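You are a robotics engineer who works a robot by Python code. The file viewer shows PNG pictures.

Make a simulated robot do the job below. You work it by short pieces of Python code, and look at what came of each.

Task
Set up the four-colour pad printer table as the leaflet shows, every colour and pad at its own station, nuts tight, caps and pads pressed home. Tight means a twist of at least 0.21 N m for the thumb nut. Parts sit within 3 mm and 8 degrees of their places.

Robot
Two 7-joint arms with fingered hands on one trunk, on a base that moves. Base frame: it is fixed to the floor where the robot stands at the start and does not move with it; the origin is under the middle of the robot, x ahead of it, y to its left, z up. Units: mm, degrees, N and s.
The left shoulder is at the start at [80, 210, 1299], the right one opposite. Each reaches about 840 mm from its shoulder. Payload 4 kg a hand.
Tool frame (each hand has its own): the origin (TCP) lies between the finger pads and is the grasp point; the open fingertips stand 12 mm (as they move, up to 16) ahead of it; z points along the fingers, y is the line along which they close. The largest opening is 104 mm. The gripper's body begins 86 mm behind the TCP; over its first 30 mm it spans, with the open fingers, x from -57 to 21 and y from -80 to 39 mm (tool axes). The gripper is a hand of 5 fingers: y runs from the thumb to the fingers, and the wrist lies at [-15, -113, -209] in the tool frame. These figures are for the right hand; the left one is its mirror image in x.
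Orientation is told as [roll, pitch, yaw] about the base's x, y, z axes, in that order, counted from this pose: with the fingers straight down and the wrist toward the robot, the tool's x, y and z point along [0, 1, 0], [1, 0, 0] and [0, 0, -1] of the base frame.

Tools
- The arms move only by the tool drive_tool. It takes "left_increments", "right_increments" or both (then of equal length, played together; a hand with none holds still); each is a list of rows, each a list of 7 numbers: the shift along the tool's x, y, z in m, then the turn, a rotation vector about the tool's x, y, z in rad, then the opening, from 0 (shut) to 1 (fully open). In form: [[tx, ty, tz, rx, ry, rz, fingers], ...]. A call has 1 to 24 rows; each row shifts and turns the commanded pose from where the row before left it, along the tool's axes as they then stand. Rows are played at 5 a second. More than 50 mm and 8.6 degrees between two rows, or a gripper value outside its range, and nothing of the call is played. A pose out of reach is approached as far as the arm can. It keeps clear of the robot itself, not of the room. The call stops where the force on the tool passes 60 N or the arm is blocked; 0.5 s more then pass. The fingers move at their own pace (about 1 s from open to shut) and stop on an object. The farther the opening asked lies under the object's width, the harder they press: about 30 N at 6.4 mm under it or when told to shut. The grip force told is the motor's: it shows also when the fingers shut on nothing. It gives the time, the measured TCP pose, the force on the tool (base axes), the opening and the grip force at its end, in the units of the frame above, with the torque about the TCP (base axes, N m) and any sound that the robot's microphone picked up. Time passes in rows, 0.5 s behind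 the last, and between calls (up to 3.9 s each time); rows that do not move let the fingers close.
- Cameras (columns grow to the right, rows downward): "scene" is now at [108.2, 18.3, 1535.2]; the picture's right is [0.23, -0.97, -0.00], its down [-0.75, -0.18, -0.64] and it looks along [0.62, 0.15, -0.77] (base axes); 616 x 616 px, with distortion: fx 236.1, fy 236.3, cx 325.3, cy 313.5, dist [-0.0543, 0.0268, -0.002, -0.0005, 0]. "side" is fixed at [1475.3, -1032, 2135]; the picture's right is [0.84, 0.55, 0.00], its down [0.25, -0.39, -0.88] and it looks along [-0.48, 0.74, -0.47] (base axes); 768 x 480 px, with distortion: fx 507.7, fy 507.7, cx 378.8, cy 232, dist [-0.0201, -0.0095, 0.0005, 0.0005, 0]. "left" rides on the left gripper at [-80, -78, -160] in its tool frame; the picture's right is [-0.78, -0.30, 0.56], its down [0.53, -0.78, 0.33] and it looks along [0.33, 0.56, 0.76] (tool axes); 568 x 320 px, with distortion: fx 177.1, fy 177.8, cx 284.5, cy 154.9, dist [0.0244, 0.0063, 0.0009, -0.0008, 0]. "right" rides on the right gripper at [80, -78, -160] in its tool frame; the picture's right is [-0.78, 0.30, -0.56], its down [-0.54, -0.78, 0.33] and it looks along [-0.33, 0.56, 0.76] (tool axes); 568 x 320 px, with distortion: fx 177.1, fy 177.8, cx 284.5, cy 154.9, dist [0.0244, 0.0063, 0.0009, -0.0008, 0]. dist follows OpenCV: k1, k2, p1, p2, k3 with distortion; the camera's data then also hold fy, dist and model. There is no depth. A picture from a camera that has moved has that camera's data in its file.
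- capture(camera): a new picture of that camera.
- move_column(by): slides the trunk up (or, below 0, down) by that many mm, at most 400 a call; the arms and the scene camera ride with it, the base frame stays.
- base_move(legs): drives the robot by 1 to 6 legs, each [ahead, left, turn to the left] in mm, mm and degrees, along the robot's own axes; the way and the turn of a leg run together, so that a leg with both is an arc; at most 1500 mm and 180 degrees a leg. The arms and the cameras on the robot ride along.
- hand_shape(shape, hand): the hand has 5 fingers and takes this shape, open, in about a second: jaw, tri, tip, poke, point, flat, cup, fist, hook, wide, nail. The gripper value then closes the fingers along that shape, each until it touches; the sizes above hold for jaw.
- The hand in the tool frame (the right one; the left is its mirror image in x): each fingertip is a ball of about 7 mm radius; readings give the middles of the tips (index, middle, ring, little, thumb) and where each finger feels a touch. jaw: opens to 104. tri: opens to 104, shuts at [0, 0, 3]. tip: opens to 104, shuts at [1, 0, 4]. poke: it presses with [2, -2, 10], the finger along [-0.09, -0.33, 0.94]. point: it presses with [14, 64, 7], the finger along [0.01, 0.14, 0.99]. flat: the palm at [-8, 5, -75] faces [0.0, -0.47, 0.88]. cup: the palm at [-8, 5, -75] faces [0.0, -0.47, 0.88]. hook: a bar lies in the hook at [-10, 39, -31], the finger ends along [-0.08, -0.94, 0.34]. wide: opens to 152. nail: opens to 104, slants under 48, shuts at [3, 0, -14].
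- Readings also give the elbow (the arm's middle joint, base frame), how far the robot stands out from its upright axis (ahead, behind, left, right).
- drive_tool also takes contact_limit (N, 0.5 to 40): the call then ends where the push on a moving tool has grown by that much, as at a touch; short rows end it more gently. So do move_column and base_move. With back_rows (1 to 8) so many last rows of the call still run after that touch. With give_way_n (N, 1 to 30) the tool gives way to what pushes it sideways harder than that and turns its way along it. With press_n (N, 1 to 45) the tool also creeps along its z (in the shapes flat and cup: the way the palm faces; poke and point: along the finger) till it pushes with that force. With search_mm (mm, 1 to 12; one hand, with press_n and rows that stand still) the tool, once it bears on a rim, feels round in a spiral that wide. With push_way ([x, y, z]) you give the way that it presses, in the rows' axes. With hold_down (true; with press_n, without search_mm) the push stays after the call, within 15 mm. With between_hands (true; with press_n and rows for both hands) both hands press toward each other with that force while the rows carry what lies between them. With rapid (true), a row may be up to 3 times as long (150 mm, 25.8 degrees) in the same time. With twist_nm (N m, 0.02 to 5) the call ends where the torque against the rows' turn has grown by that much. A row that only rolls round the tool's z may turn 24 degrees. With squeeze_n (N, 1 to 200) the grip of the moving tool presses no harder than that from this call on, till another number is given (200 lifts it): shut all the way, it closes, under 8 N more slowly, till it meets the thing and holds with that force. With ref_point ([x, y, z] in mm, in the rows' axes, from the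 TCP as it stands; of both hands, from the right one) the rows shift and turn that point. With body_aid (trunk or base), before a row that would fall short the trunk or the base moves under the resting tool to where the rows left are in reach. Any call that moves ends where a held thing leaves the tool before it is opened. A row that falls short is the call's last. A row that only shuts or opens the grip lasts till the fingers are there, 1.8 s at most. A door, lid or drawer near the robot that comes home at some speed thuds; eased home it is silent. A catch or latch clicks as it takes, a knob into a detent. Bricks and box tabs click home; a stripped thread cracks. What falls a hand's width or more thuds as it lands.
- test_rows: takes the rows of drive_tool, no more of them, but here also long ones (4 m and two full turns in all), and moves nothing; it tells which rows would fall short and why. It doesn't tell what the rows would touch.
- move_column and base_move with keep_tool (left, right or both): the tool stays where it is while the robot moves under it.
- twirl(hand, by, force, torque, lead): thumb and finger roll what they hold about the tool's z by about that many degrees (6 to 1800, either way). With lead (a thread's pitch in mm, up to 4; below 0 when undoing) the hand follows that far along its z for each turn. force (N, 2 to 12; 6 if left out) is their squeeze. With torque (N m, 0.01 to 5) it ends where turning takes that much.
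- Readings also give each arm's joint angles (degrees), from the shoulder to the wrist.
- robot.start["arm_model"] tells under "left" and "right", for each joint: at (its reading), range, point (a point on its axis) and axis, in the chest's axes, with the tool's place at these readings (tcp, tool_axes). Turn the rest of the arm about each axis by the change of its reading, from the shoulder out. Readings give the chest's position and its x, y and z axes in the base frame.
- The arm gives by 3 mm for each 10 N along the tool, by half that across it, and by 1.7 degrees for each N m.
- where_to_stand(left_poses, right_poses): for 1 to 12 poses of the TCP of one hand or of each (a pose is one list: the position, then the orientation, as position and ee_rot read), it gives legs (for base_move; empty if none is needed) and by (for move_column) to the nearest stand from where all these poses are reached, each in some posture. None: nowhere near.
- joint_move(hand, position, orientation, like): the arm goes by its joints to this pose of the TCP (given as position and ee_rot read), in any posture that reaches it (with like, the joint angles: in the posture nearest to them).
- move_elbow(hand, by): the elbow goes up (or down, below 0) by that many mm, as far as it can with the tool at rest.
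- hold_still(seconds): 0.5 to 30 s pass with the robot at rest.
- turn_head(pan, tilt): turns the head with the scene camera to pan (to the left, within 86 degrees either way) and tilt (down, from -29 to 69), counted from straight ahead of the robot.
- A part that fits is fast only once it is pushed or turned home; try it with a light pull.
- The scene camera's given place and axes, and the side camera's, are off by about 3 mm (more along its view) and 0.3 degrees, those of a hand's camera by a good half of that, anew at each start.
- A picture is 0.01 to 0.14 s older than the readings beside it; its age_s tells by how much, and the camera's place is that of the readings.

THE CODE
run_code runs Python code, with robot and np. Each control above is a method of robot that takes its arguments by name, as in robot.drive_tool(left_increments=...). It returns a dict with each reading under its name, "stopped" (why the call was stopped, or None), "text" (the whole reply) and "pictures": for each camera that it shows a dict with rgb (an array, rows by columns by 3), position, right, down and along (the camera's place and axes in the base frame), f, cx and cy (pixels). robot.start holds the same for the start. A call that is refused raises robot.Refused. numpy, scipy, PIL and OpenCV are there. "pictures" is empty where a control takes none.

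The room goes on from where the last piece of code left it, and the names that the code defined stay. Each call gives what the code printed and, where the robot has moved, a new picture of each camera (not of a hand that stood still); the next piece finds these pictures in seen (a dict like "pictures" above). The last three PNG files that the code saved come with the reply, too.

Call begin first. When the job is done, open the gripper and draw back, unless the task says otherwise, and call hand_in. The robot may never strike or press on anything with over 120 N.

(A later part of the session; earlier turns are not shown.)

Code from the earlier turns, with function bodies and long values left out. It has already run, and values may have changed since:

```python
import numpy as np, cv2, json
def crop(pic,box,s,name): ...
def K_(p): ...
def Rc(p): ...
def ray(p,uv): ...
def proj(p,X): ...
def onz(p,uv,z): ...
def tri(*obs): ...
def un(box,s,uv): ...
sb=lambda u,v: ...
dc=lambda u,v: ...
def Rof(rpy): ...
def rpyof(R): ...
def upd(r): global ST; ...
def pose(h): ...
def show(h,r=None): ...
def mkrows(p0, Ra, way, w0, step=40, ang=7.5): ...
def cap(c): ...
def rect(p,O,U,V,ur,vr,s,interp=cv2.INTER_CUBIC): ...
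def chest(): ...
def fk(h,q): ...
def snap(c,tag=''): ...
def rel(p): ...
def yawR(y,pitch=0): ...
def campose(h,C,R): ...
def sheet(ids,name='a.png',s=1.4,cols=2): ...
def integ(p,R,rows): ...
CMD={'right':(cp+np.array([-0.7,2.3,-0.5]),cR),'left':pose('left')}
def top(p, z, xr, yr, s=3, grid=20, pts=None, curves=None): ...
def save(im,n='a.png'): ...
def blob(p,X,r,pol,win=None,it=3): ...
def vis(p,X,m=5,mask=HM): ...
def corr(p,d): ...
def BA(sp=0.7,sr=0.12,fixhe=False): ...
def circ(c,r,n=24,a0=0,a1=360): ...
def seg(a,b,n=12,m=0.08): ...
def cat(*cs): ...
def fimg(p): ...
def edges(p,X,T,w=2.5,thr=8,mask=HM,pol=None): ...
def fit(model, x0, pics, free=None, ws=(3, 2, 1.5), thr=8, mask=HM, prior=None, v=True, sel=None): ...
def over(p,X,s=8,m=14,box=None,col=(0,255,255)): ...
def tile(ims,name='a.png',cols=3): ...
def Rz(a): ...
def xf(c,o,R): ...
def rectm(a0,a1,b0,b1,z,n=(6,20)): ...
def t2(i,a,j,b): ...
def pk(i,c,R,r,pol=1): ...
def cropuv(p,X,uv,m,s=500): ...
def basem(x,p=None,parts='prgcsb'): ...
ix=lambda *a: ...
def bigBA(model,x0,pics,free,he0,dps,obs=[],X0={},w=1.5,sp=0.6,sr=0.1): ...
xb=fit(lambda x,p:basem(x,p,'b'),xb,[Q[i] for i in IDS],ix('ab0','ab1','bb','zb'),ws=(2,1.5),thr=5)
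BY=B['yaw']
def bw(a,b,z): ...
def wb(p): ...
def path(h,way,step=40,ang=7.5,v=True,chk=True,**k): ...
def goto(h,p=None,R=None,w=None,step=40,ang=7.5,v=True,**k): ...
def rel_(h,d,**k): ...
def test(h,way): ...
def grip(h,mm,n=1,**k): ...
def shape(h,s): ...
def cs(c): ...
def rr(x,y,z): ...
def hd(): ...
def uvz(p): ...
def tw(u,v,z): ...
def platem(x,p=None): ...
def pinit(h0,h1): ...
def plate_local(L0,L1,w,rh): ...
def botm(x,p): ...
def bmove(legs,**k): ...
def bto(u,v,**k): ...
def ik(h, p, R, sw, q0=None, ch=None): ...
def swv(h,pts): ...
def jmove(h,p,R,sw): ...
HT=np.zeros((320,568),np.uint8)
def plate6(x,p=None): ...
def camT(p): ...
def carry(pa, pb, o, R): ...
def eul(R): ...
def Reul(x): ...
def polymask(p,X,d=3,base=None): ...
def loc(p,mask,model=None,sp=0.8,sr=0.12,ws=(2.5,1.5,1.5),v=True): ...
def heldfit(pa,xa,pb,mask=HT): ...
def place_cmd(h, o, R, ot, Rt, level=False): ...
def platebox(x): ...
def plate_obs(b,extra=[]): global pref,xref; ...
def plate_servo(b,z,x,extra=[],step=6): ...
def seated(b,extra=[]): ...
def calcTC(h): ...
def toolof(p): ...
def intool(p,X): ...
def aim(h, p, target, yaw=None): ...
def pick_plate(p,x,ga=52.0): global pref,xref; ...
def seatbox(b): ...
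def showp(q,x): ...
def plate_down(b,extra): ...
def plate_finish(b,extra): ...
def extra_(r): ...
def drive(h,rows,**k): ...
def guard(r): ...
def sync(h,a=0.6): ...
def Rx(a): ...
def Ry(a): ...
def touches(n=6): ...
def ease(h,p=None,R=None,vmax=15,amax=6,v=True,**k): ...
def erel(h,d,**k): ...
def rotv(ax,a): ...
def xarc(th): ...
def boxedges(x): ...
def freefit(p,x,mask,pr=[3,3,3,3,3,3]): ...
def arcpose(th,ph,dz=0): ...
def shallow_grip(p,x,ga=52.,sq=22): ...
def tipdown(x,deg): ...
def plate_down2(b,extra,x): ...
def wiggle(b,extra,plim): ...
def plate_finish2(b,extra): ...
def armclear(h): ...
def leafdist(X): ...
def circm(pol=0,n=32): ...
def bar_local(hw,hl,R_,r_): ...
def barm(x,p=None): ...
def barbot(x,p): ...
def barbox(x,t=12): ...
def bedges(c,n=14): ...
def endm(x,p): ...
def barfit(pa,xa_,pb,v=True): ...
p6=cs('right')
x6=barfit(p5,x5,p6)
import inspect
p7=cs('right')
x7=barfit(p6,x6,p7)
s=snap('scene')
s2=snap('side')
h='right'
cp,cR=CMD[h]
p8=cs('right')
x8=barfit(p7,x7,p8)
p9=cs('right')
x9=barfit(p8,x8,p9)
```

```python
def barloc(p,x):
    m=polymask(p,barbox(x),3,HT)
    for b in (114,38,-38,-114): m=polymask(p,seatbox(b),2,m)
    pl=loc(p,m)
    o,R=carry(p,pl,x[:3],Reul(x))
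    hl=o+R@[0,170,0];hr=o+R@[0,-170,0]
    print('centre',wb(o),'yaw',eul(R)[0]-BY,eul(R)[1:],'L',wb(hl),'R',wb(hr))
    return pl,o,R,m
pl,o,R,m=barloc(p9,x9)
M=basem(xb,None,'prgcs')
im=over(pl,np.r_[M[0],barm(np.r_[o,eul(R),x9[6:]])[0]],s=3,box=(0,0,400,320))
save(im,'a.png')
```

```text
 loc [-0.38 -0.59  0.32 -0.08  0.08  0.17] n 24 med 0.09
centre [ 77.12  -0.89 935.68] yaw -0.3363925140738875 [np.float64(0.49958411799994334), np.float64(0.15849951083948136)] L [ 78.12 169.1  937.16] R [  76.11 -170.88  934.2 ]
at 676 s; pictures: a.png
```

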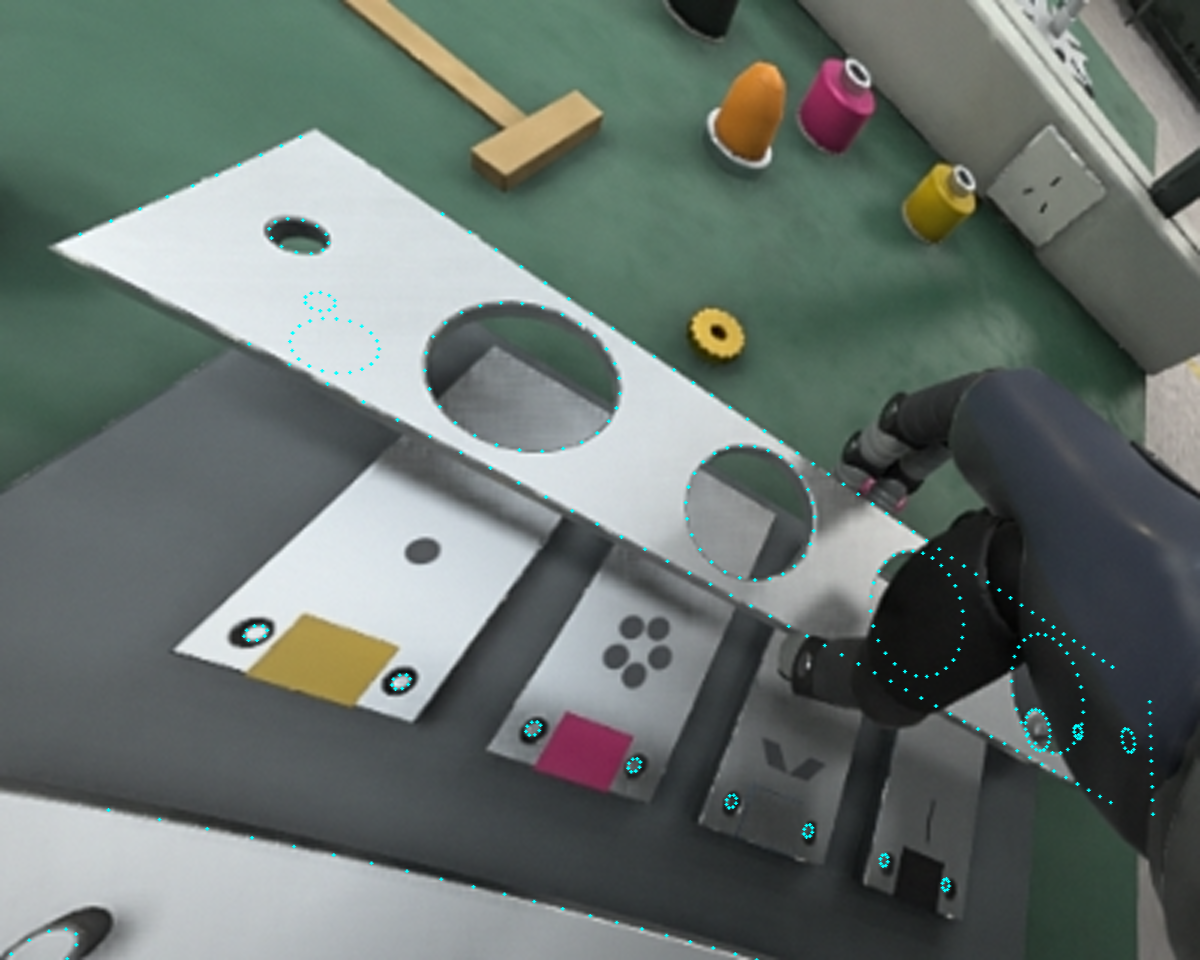

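```python
def barloc(p,x):
    m=polymask(p,barbox(x),3,HT)
    pl=loc(p,m)
    o,R=carry(p,pl,x[:3],Reul(x))
    hl=o+R@[0,170,0];hr=o+R@[0,-170,0]
    print('centre',wb(o),'yaw',eul(R)[0]-BY,np.array(eul(R)[1:]),'L',wb(hl),'R',wb(hr))
    return pl,o,R,m
pl,o,R,m=barloc(p9,x9)
pt,Rt=place_cmd(h,o,R,bw(78,0,921),Rz(BY),level=True)
ease(h,pt,Rt,vmax=6)
p10=cs('right');x10=barfit(p9,x9,p10)
pl,o,R,m=barloc(p10,x10)
im=over(pl,np.r_[M[0],barm(np.r_[o,eul(R),x9[6:]])[0]],s=3,box=(0,0,400,320))
save(im,'a.png')
```

```text
loc [-0.32 -0.73  0.17 -0.05  0.08  0.12] n 81 med 0.14
centre [ 77.23  -0.76 935.89] yaw -0.2817076939793015 [0.49 0.16] L [ 78.07 169.23 937.33] R [  76.39 -170.76  934.45]
right p [718.2, 83.5, 920.3] rot [-0.3, -0.4, 10.9] F [1.1, 0.4, -2.8] M [-0.01, 0.03, -0.01] w 46.7 g 26.3 stop: None
    meas-cmd [-0.91 -1.24  0.2 ] [ 0.23 -0.2  -0.11] q [96.4, 44.2, -112.9, 117.1, 23.1, -61.1, 28.1] elb [370.1, -137.3, 1088.7]
 held change [-0.01  0.13 -0.   -0.04 -0.21 -0.01]
 loc [-0.55 -0.06 -0.34 -0.03 -0.02  0.01] n 64 med 0.15
centre [ 77.92  -0.01 920.95] yaw 0.03882182840200166 [-0.06 -0.11] L [ 77.81 169.99 920.78] R [  78.04 -170.01  921.11]
at 679 s; pictures: scene, right, side, a.png
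```

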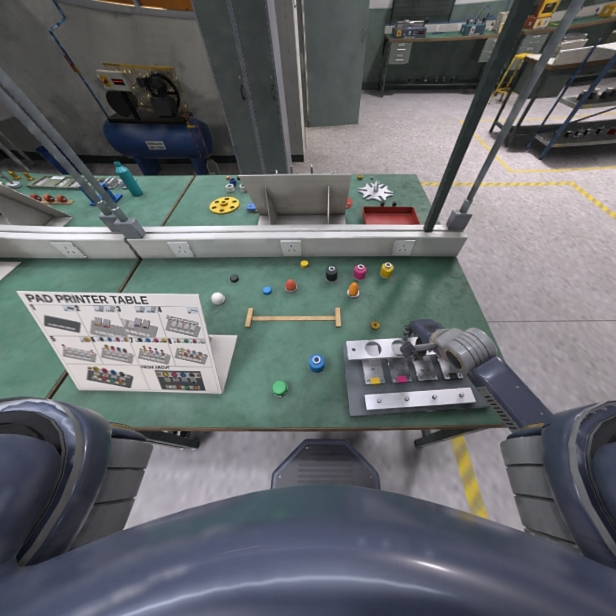

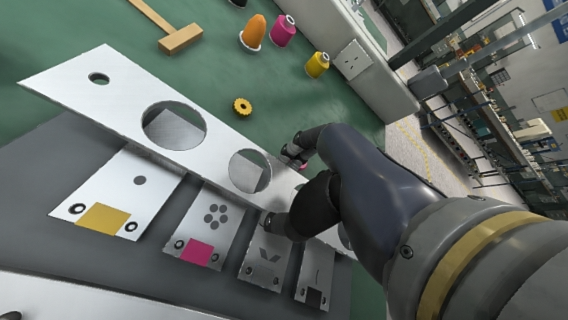

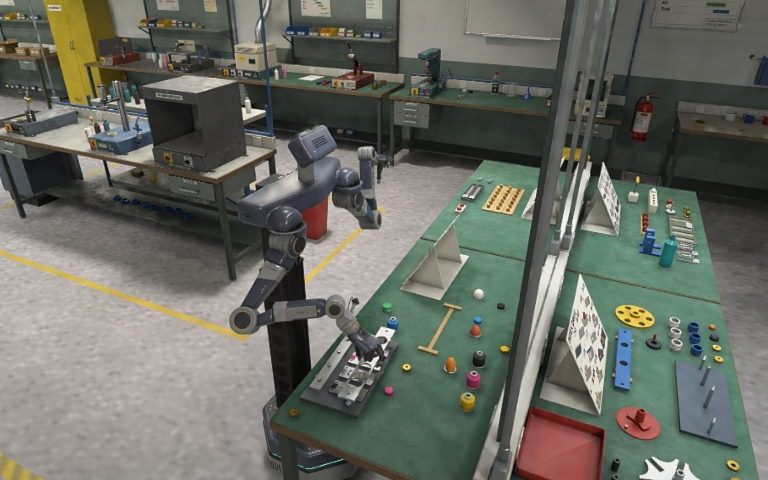

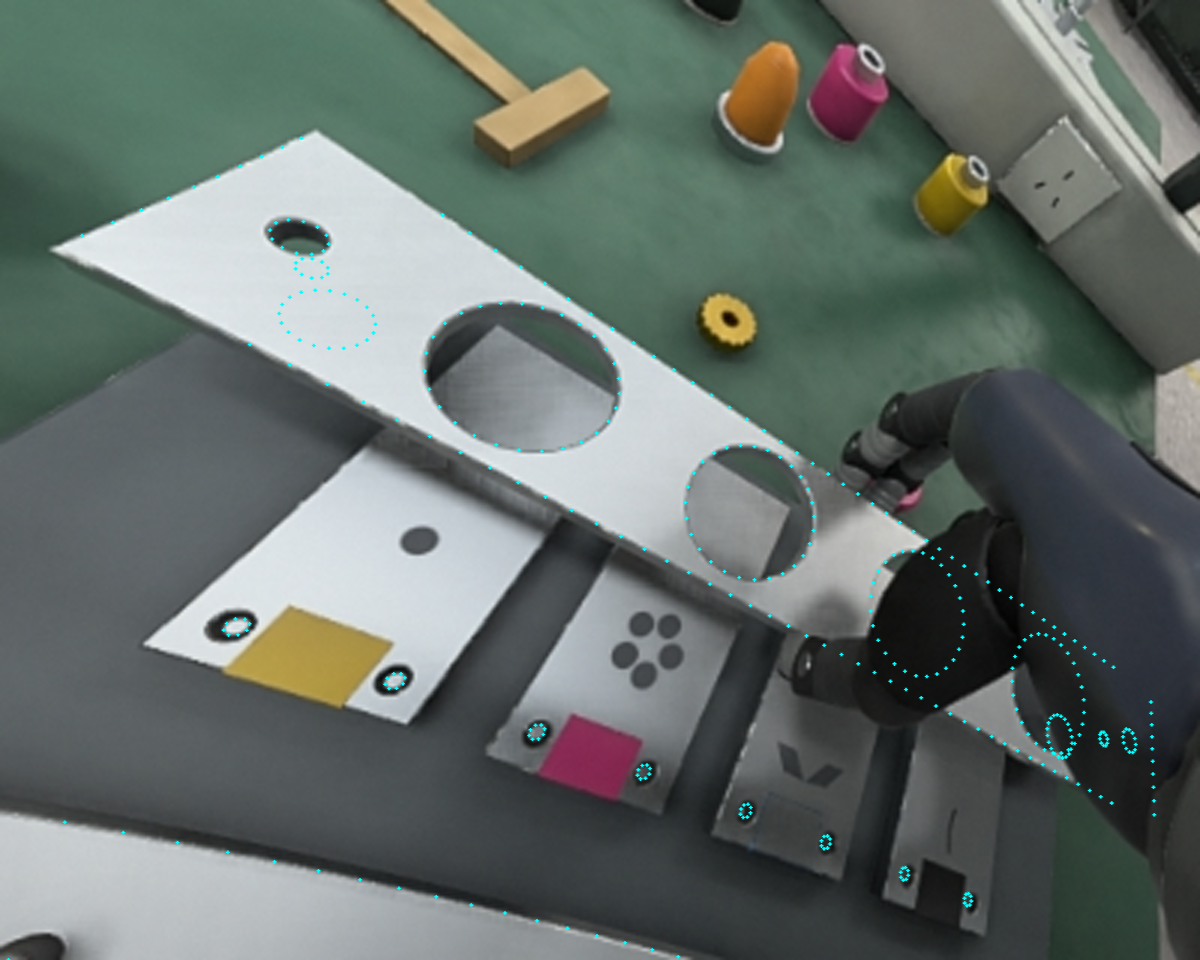

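```python
r=rel_(h,[0,0,-11],step=1.2,contact_limit=3)
p11=cs('right');x11=barfit(p10,x10,p11)
pl,o,R,m=barloc(p11,x11)
im=over(pl,np.r_[M[0],barm(np.r_[o,eul(R),x9[6:]])[0]],s=3,box=(0,0,400,320))
save(im,'a.png')
```

```text
right p [718.9, 82.9, 908.2] rot [-0.3, -0.4, 10.8] F [-0.7, -0.5, -4.0] M [0.0, -0.02, 0.01] w 46.7 g 26.3 stop: None
    meas-cmd [-0.21 -1.84 -0.9 ] [ 0.23 -0.2  -0.21] q [95.3, 46.6, -115.6, 115.3, 22.0, -57.6, 31.8] elb [378.7, -143.0, 1098.7]
 held change [-0.06  0.14 -0.05  0.01 -0.23 -0.16]
 loc [-0.13  0.78  0.92 -0.   -0.05  0.03] n 74 med 0.13
centre [ 78.14  -0.31 909.54] yaw 0.05862547878877855 [-0.28 -0.46] L [ 77.97 169.69 908.72] R [  78.3  -170.31  910.37]
at 684 s; pictures: scene, right, side, a.png
```

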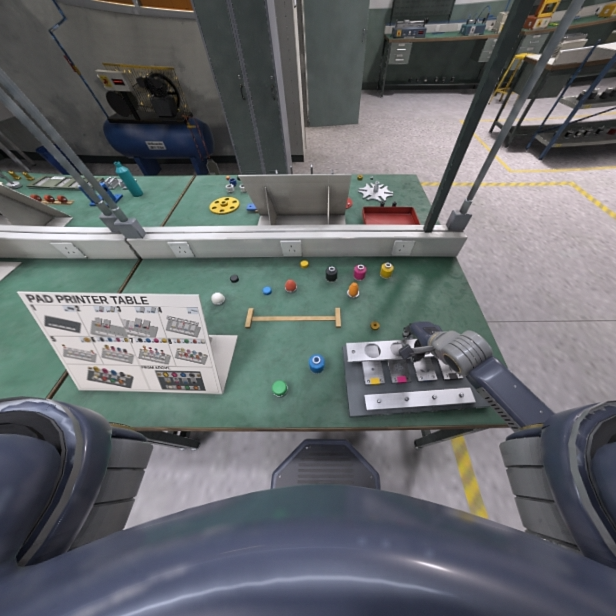

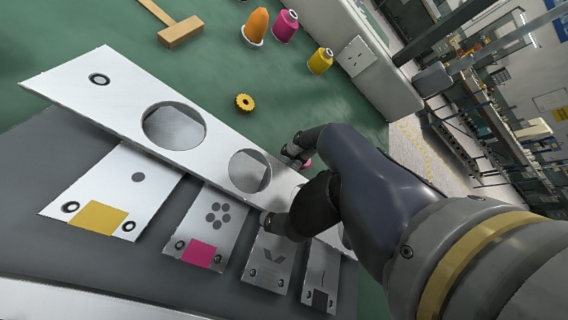

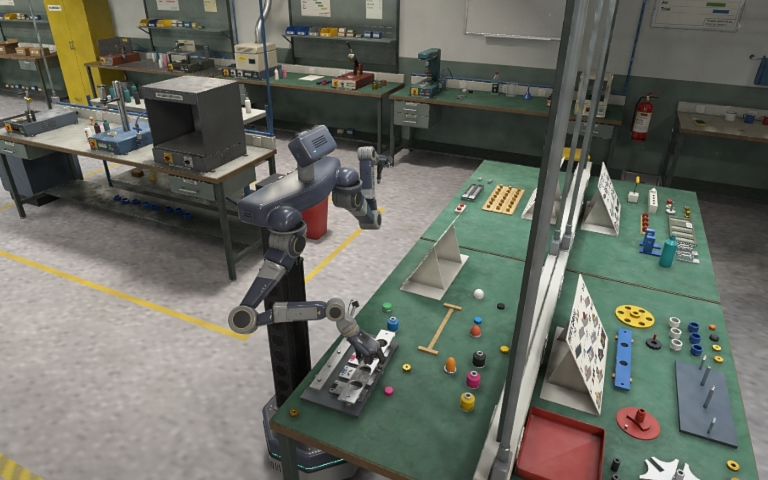

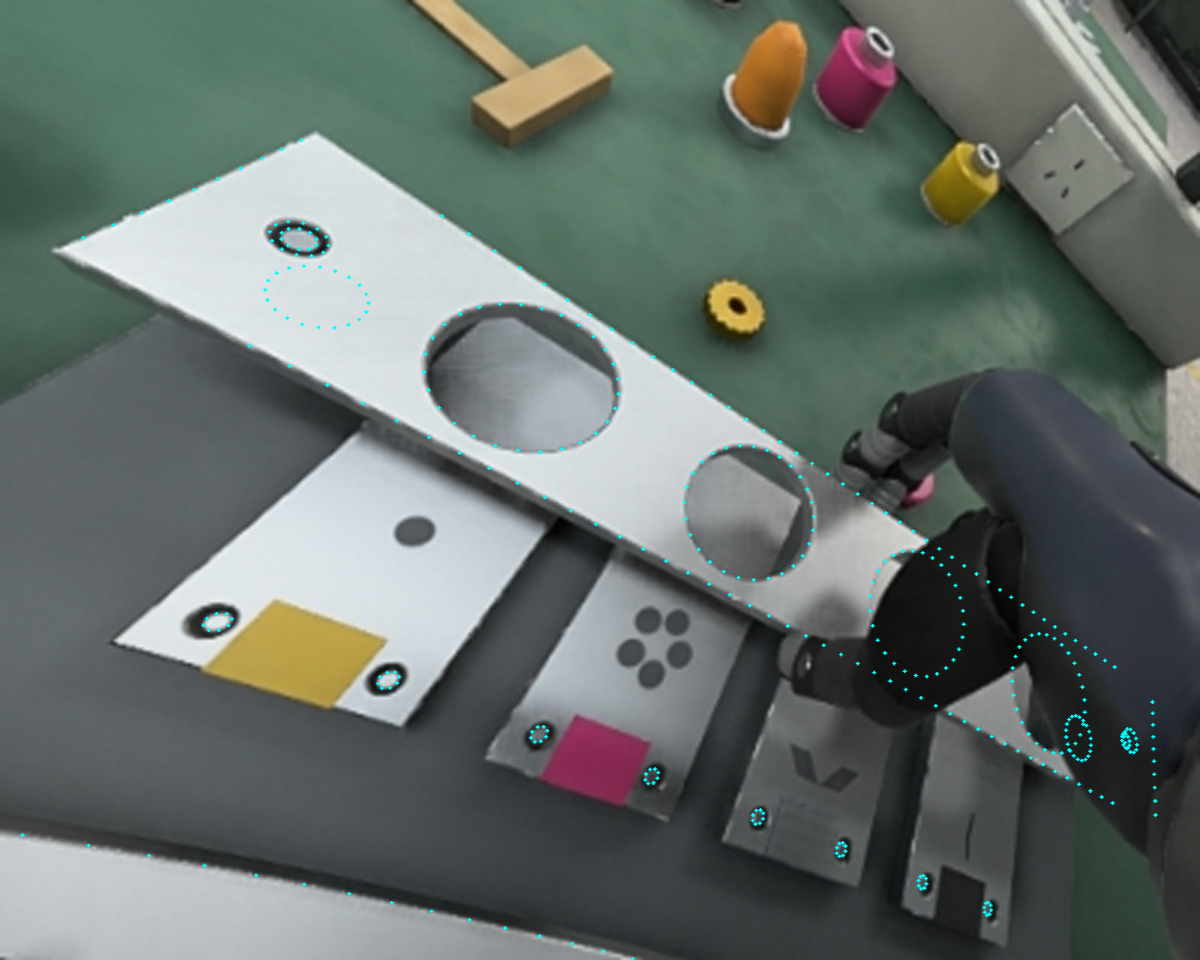

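```python
r=rel_(h,[0,0,-19.5],step=1.5,contact_limit=5)
p12=cs('right');x12=barfit(p11,x11,p12)
pl,o,R,m=barloc(p12,x12)
im=over(pl,np.r_[M[0],barm(np.r_[o,eul(R),x9[6:]])[0]],s=3,box=(0,0,400,320))
save(im,'a.png')
```

```text
right p [718.2, 83.5, 890.4] rot [-0.2, -0.5, 10.8] F [1.1, 0.4, -0.1] M [0.02, -0.01, -0.07] w 46.1 g 25.8 stop: None
    meas-cmd [-0.91 -1.24  0.8 ] [ 0.35 -0.28 -0.21] q [96.4, 45.4, -118.2, 112.7, 19.9, -54.6, 31.9] elb [374.3, -141.7, 1097.0]
 held change [ 0.16 -0.18  0.15  0.36  0.36  0.02]
 loc [0.08 0.08 0.89 0.   0.04 0.  ] n 68 med 0.16
centre [ 78.2    0.13 891.03] yaw 0.38996750213167 [ 0.17 -0.43] L [ 77.04 170.12 891.53] R [  79.36 -169.87  890.53]
at 689 s; pictures: scene, right, side, a.png
```

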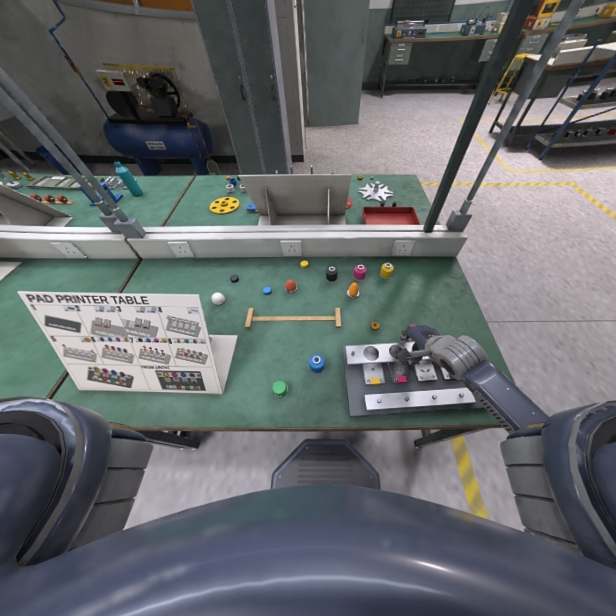

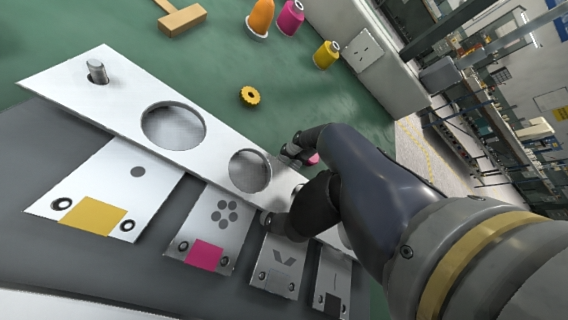

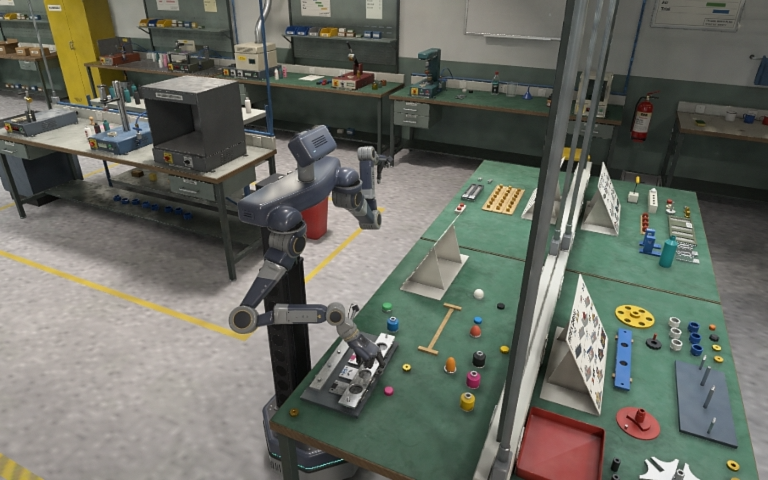

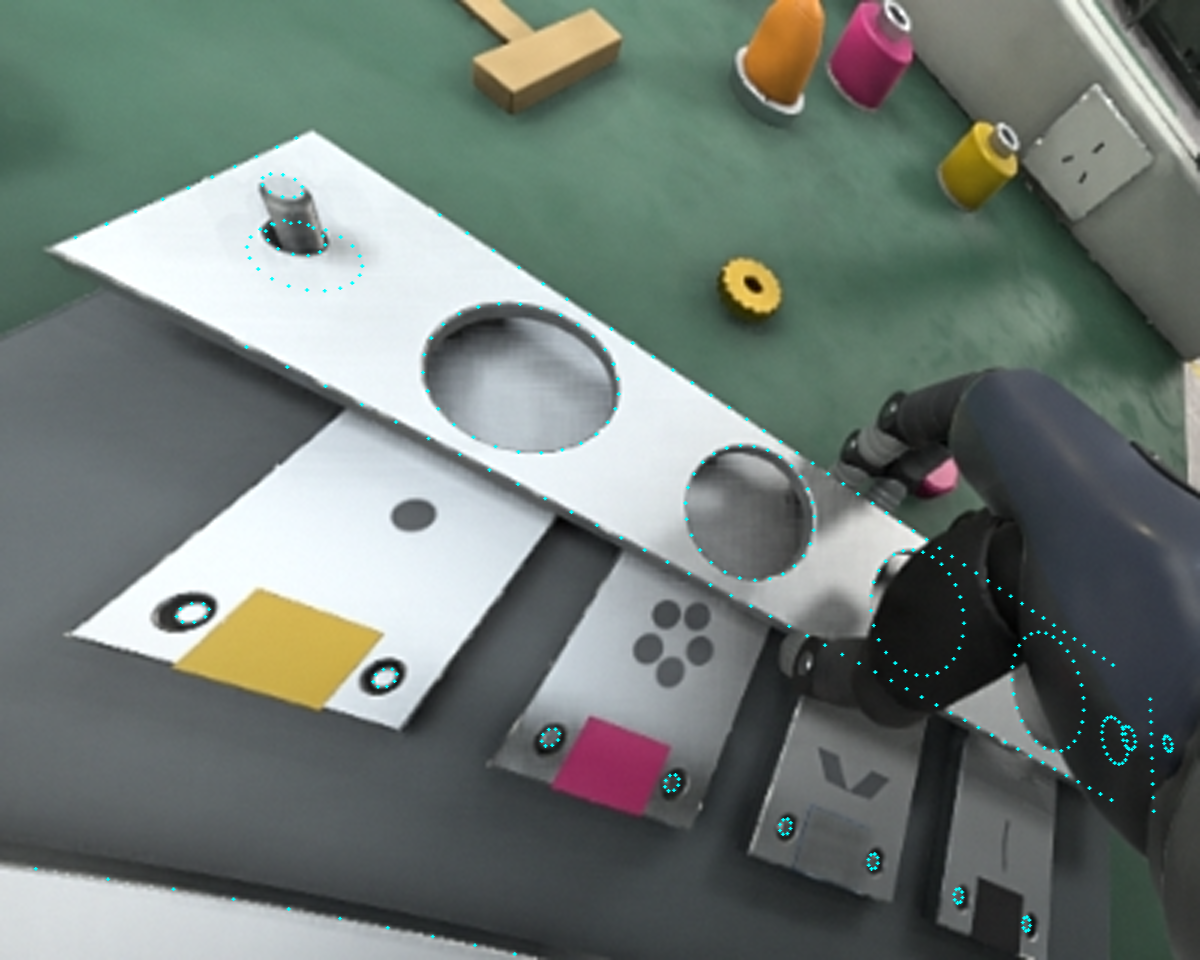

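```python
r=robot.hold_still(seconds=1);upd(r);show(h,r)
grip(h,70,n=3)
rel_(h,[0,0,20],step=7)
goto(h,bw(60,-120,965),yawR(BY))
p13=cs('right')
xbar=np.r_[bw(78,0,891.3),BY,0,0,x12[6:]]
m=polymask(p13,barbox(xbar),3,HT)
pl=loc(p13,m)
xbar=fit(barm,xbar,[pl],range(6),mask=HT);print(wb(xbar[:3]),xbar[3]-BY)
im=over(pl,np.r_[M[0],barm(xbar)[0]],s=3,box=(0,0,400,320))
save(im,'a.png')
```

```text
right p [718.0, 83.9, 890.3] rot [-0.3, -0.4, 11.0] F [1.5, -0.8, 1.4] M [0.02, 0.02, 0.08] w 46.2 g 26.2 stop: None
right p [719.1, 82.9, 909.4] rot [-0.3, -0.4, 10.8] F [-0.1, -0.7, -0.5] M [-0.01, -0.02, -0.01] w 71.1 g 0.0 stop: None
    meas-cmd [-0.01 -1.84 -0.2 ] [ 0.23 -0.2  -0.21] q [95.4, 46.7, -115.6, 115.4, 22.1, -57.7, 31.7] elb [377.5, -148.1, 1099.1]
right p [720.6, -40.2, 963.5] rot [0.1, -0.2, 10.4] F [0.0, -1.3, 0.0] M [-0.01, 0.0, 0.01] w 71.1 g 0.1 stop: None
    meas-cmd [-2.55 -2.8  -1.5 ] [ 0.13 -0.18 -0.33] q [104.2, 67.0, -105.3, 112.7, 55.5, -49.2, 12.5] elb [337.0, -195.0, 1188.0]
 loc [ 0.93  0.56  0.44 -0.09  0.05  0.02] n 109 med 0.13
 fit [718.38  84.06 891.23  10.71  -0.03   0.29  28.79 187.63  23.28   4.78] sd [0.07 0.1  0.17 0.06 0.11 0.22] n [202] med px 0.13
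[ 77.92   0.22 891.23] -0.017956384053016805
at 698 s; pictures: scene, right, side, a.png
```

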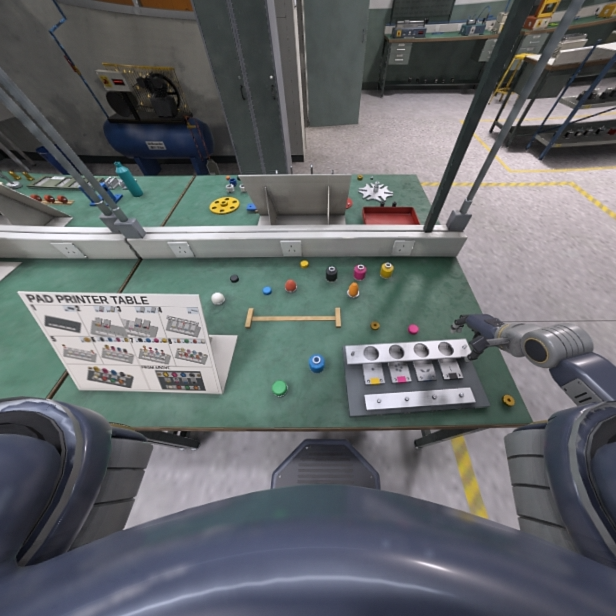

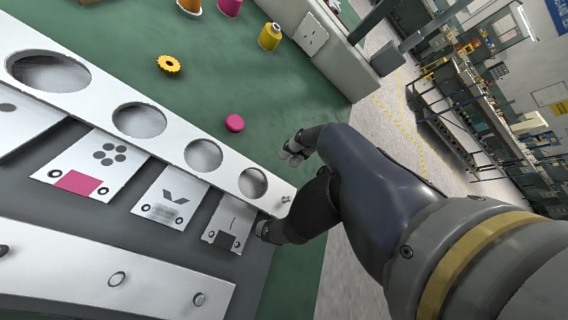

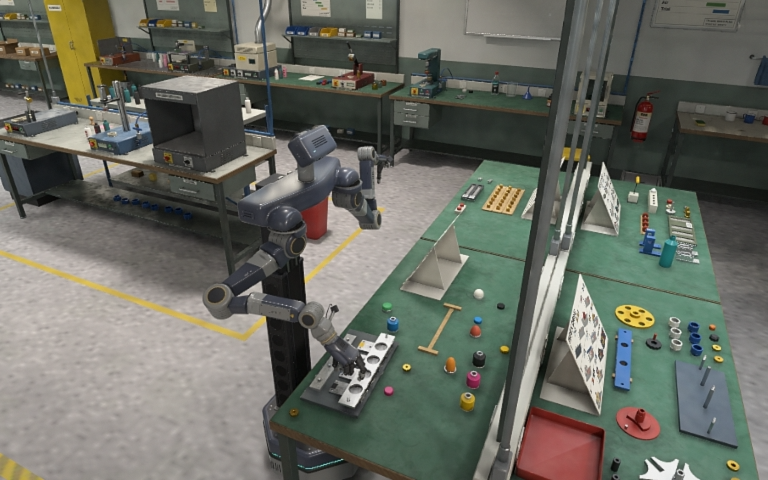

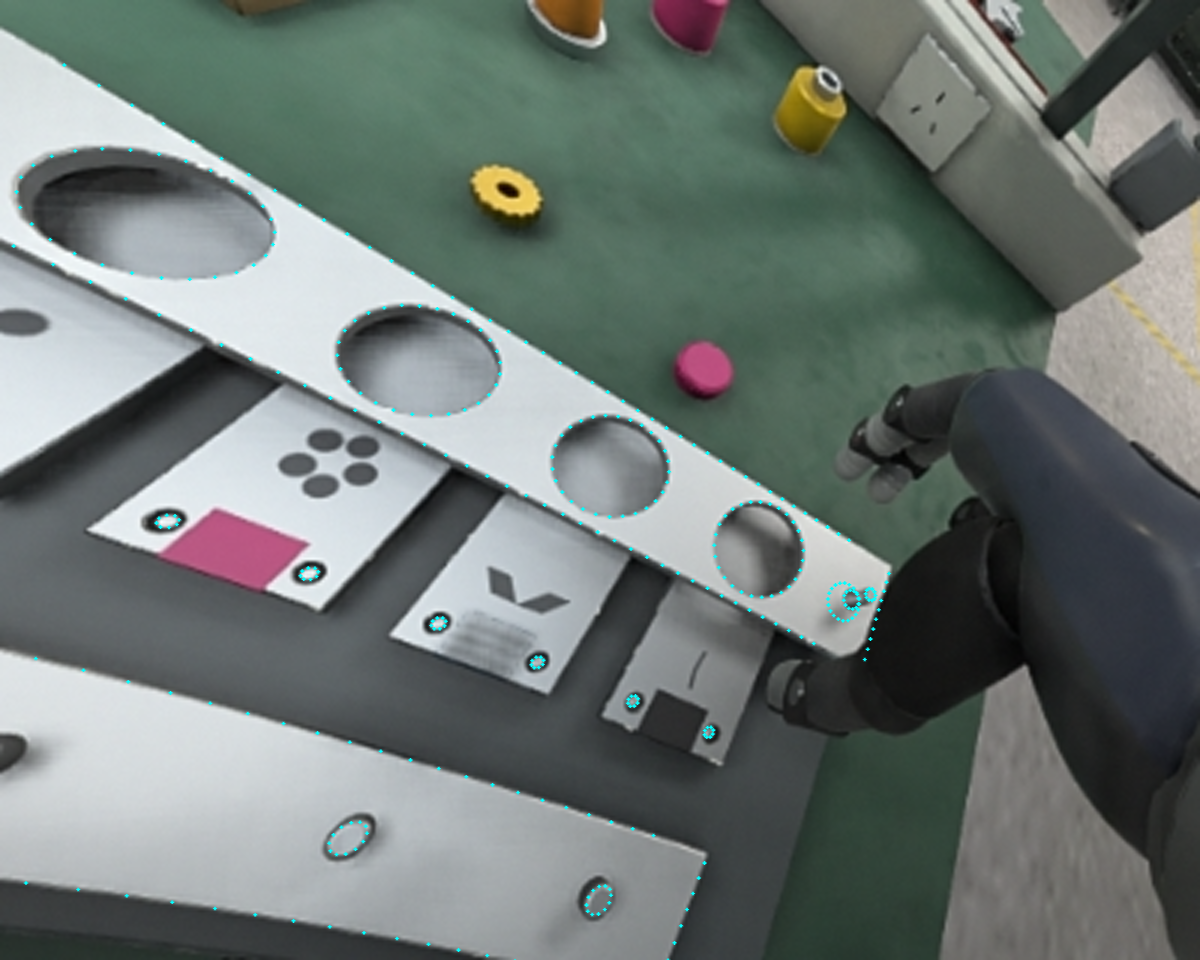

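```python
shape(h,'tip')
goto(h,[800,110,940],yawR(BY),w=70)
n1=cs('right')
goto(h,[775,175,935],yawR(BY))
n2=cs('right')
def crop(p,X,r=30,s=8):
    u,v=proj(p,np.array([X],float))[0];u=int(u);v=int(v)
    im=p['rgb'][max(0,v-r):v+r,max(0,u-r):u+r]
    return cv2.resize(im,None,fx=s,fy=s,interpolation=cv2.INTER_CUBIC)
xn=fit(circm(1,32),[815,182,864,4],[n1,n2,p13,p12],mask=HT) 
tile([crop(p,[815,182,860],25,10) for p in (n1,n2,p13,p12)],'a.png',2)
```

```text
Traceback (most recent call last):
  File "code87", line 2, in <module>
    goto(h,[800,110,940],yawR(BY),w=70)
    ~~~~^^^^^^^^^^^^^^^^^^^^^^^^^^^^^^^
  File "code17", line 24, in goto
    return path(h,[(p0 if p is None else p,Ra if R is None else R,w)],step,ang,v,**k)
  File "code17", line 16, in path
    t=robot.test_rows(**{h+'_increments':rows[i:i+24]})['text']
      ~~~~~~~~~~~~~~~^^^^^^^^^^^^^^^^^^^^^^^^^^^^^^^^^^
Refused: 70.0 is not a number from 0 to 1
at 701 s; pictures: scene, right, side
```

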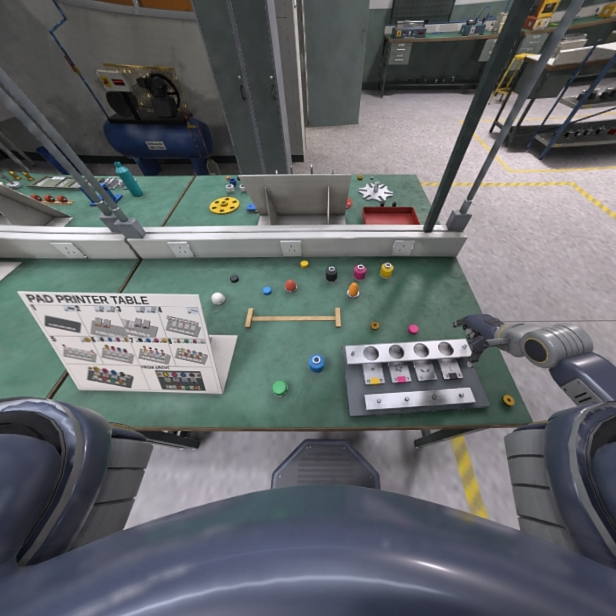

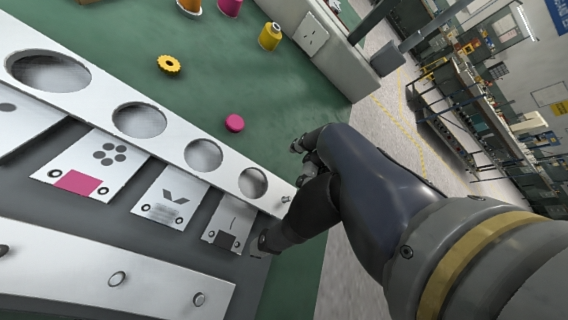

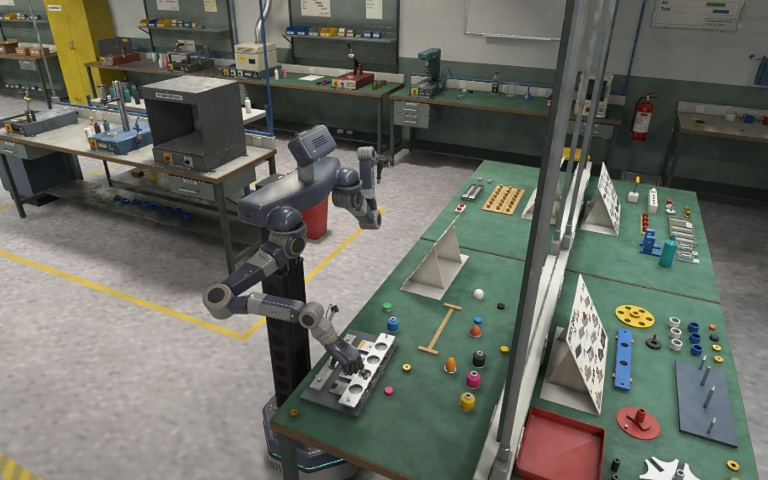

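```python
goto(h,[800,110,940],yawR(BY),w=70/104)
n1=cs('right')
r=goto(h,[790,175,935],yawR(BY))
print(r['text'])
n2=cs('right')
def crop(p,X,r=30,s=8):
    u,v=proj(p,np.array([X],float))[0];u=int(u);v=int(v)
    im=p['rgb'][max(0,v-r):v+r,max(0,u-r):u+r]
    return cv2.resize(im,None,fx=s,fy=s,interpolation=cv2.INTER_CUBIC)
tile([crop(p,[815,182,860],25,10) for p in (n1,n2,p13,p12)],'a.png',2)
```

```text
right p [798.7, 107.7, 936.8] rot [0.1, -0.2, 10.4] F [0.8, 0.3, 0.5] M [-0.02, 0.02, 0.0] w 71.0 g 0.2 stop: None
    meas-cmd [-1.3 -2.3 -3.2] [ 0.13 -0.18 -0.33] q [69.7, 53.2, -97.2, 104.1, 31.0, -62.0, 37.7] elb [483.1, -144.5, 1122.3]
right p [788.8, 173.7, 934.6] rot [0.0, -0.2, 10.4] F [-0.6, -0.7, -0.6] M [0.0, 0.01, 0.01] w 72.3 g 0.0 stop: None
    meas-cmd [-1.2 -1.3 -0.4] [ 0.04 -0.2  -0.33] q [58.8, 48.8, -96.3, 104.7, 22.3, -68.3, 47.2] elb [511.6, -110.7, 1105.7]
time: 705.6
left_position: [216.1, 957.4, 1221.2]
left_ee_rot: [0.0, -19.9, 102.2]
left_force: [-0.5, 0.0, -0.6]
left_moment: [0.02, 0.05, 0.03]
left_width: 96.4
left_grip_force: 0.1
left_shape: jaw
left_fingertips: [[-7.1, 59.4, 3.8], [11.1, 58.8, 4.2], [26.1, 60.4, -0.3], [43.9, 56.6, -18.2], [0.5, -58.5, 2.1]]
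left_joint angles: [91.8, 50.3, 11.4, 110.5, -1.3, -103.4, -9.8]
left_elbow: [303.7, 715.5, 1093.3]
right_position: [788.8, 173.7, 934.6]
right_ee_rot: [0.0, -0.2, 10.4]
right_force: [-0.6, -0.7, -0.6]
right_moment: [0.0, 0.01, 0.01]
right_width: 72.3
right_grip_force: 0.0
right_shape: tip
right_fingertips: [[-0.2, 42.4, 5.0], [-9.1, -2.6, -47.3], [-24.9, -6.4, -55.2], [-36.0, -8.5, -62.1], [-0.5, -43.5, 3.4]]
right_joint angles: [58.8, 48.8, -96.3, 104.7, 22.3, -68.3, 47.2]
right_elbow: [511.6, -110.7, 1105.7]
right joints allow a turn about the tool's z of: [70.0, -200.0]
trunk travel left (down, up): [-674.0, 166.0]
robot x, y, heading: [281.2, 274.0, 7.0]
stands out: [545.0, 270.0, 750.0, 490.0]
chest position: [282.7, 279.3, 1300.6]
chest axes: [[0.992, 0.1265, -0.0014], [-0.1265, 0.992, -0.0012], [0.0012, 0.0013, 1.0]]
head pan, tilt: [0.1, 55.0]
at 706 s; pictures: scene, right, side, a.png
```

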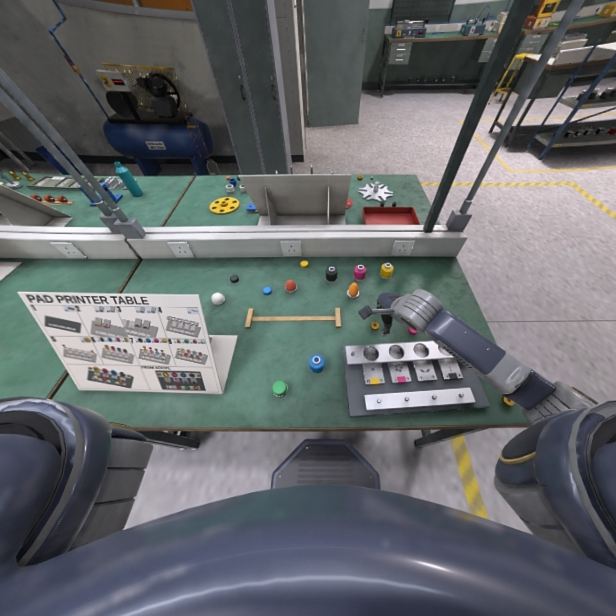

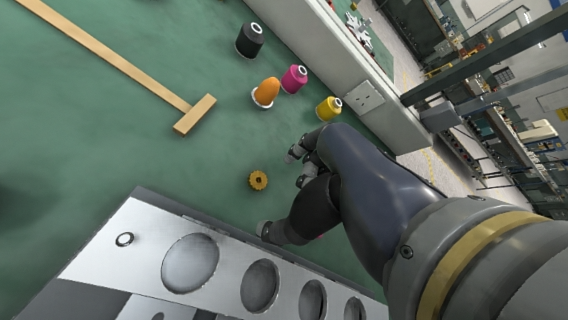

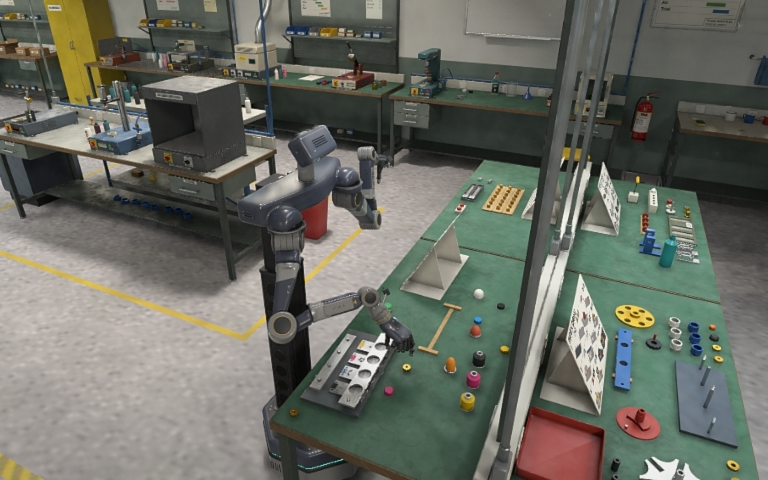

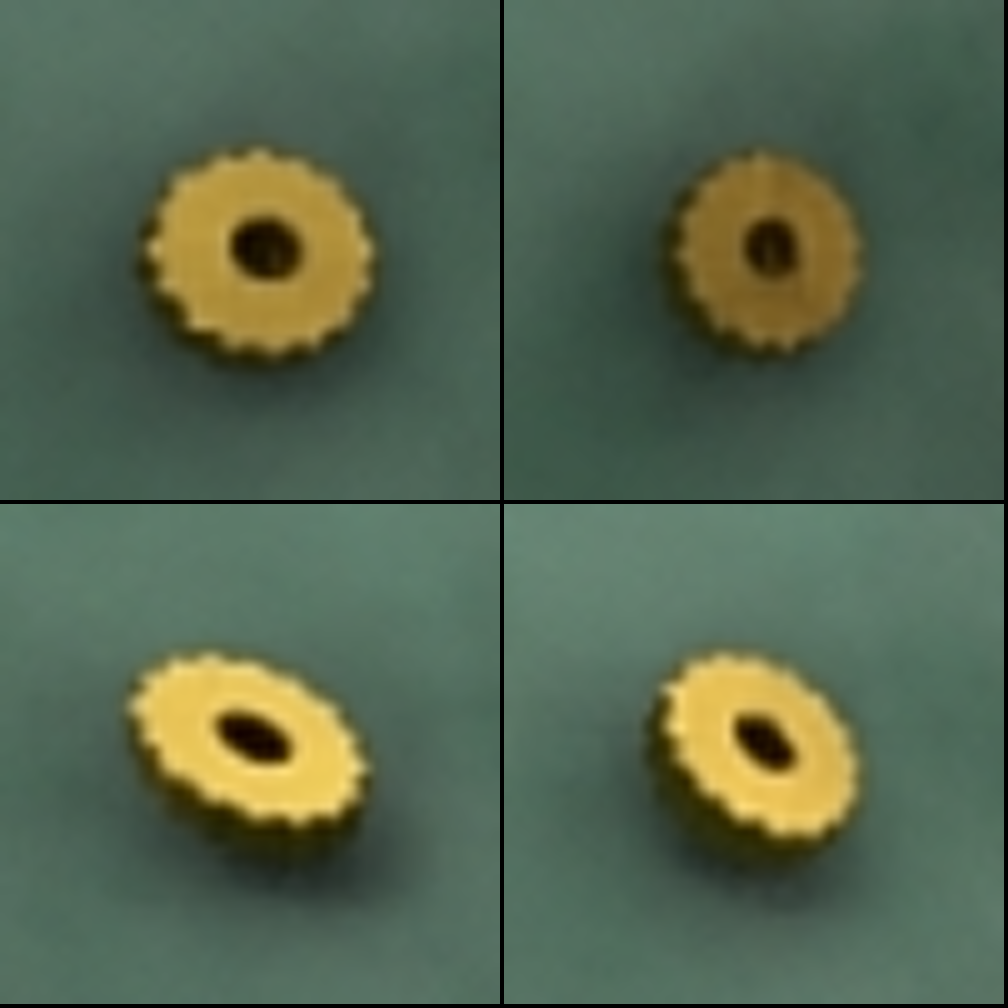

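```python
def nutm(x,p=None):
    R=np.eye(3) if len(x)<7 else Rx(x[5])@Ry(x[6])
    X,T=cat(circ([0,0,0],x[3],36),circ([0,0,0],x[4],16));X,T=xf((X,T),np.array(x[:3]),R)
    return X,T,np.r_[np.ones(36),-np.ones(16)]
def barmask(p,base=HT): return polymask(p,barbox(xbar),3,base)
def fullm(p):
    # base + seated bar, only the parts that the camera p can see
    B=basem(xb,None,'prgs');c=p['position'] if 'position' in p else None
    c=camT(p)[0];X=B[0]
    t=(891.2-X[:,2])/(c[2]-X[:,2]);Y=X+t[:,None]*(c-X);Yb=np.array([wb(y) for y in Y])
    hid=(t>0)&(np.abs(Yb[:,0]-78)<36)&(np.abs(Yb[:,1])<195)
    b=barm(xbar)
    return np.r_[X[~hid],b[0]],np.r_[B[1][~hid],b[1]],np.r_[B[2][~hid],b[2]]
def loc2(p,mask=HT,v=True): return loc(p,mask,fullm(p),v=v)
L=[loc2(p) for p in (n1,n2,p13)]
xn=fit(nutm,[815,182,864,15,4],L,mask=HT)
ims=[]
for p in L+[p12]:
    X=np.r_[nutm(xn)[0],circ(xn[:3]-[0,0,8],15,24)[0],circ([xn[0],xn[1],850],15,12)[0]]
    ims.append(over(p,X,s=12,m=6))
tile(ims,'a.png',2)
```

```text
loc [ 0.54  0.31 -0.17 -0.08 -0.04  0.13] n 187 med 0.22
 loc [ 0.94  0.73  0.56 -0.04 -0.06  0.13] n 174 med 0.21
 loc [ 0.98  0.51  0.48 -0.1   0.03  0.01] n 315 med 0.13
 fit [815.35 181.64 863.25  14.02   4.49] sd [0.11 0.07 0.17 0.06 0.07] n [52, 52, 52] med px 0.15
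at 706 s; pictures: a.png
```

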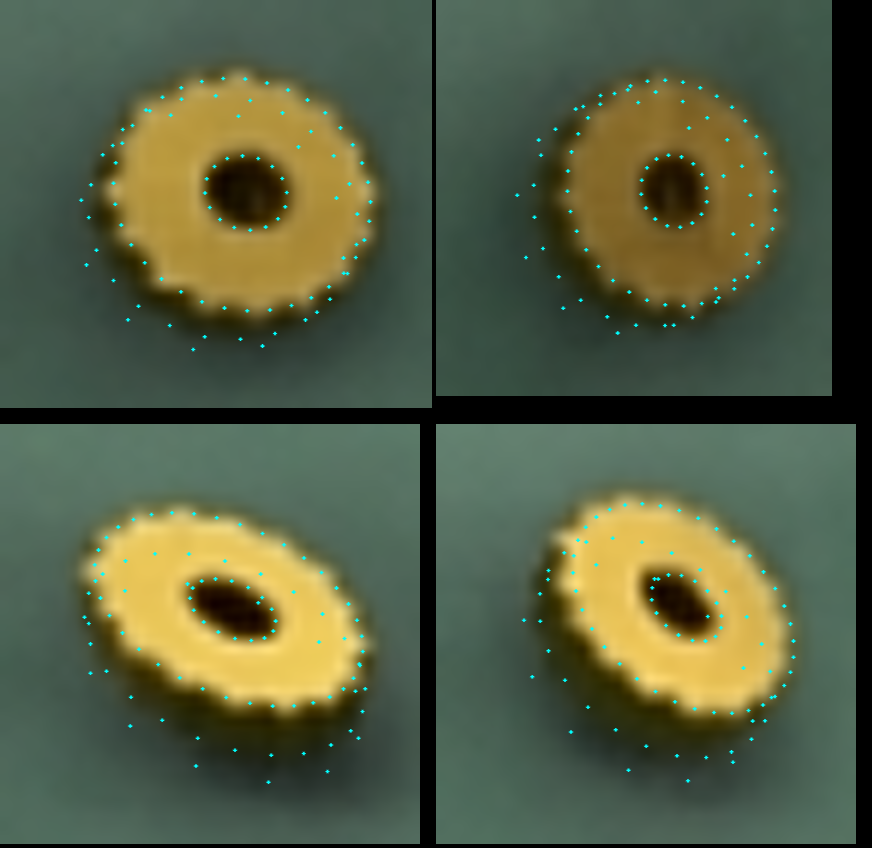

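```python
goto(h,[xn[0],xn[1],885],yawR(BY),w=44/104,step=20)
n3=cs('right')
y=fit(nutm,xn,[n3],[0,1],mask=np.zeros_like(HT))
pt,Rt=aim(h,n3,[y[0],y[1],864.5],BY)
r=ease(h,pt,Rt,vmax=4,contact_limit=4)
n4=cs('right')
y=fit(nutm,y,[n4],[0,1,2],mask=np.zeros_like(HT),prior=[3,3,1,1,1])
print(intool(n4,y[:3]),r['right_fingertips'])
tile([over(n3,nutm(y)[0],s=8,m=25),over(n4,nutm(y)[0],s=8,m=25)],'a.png',2)
```

```text
right p [814.6, 180.1, 884.4] rot [0.1, -0.2, 10.5] F [-0.3, -0.6, 1.0] M [-0.03, 0.0, 0.03] w 41.4 g 0.2 stop: None
    meas-cmd [-0.75 -1.54 -0.6 ] [ 0.14 -0.18 -0.23] q [54.5, 46.4, -96.7, 93.2, 19.8, -59.7, 47.1] elb [519.8, -93.3, 1093.0]
 fit [815.71 180.89 863.25  14.02   4.49] sd [0.13 0.12] n [50] med px 0.24
right p [814.0, 182.3, 865.8] rot [-0.1, -0.1, 10.9] F [0.0, -0.2, 0.0] M [0.0, -0.01, 0.04] w 44.9 g 0.0 stop: None
    meas-cmd [-1.18 -1.21  0.08] [-0.08 -0.12 -0.15] q [54.3, 44.7, -97.8, 90.6, 18.2, -57.0, 46.9] elb [516.7, -89.0, 1088.3]
 fit [811.85 183.09 868.31  14.02   4.49] sd [0.64 0.42 1.06] n [52] med px 0.18
[ 2.23 -2.52 -2.48] [[-0.3, 28.5, 3.7], [-8.6, -4.2, -46.7], [-24.7, -6.3, -54.0], [-35.9, -9.1, -62.7], [-0.2, -30.2, 2.8]]
at 711 s; pictures: scene, right, side, a.png
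```

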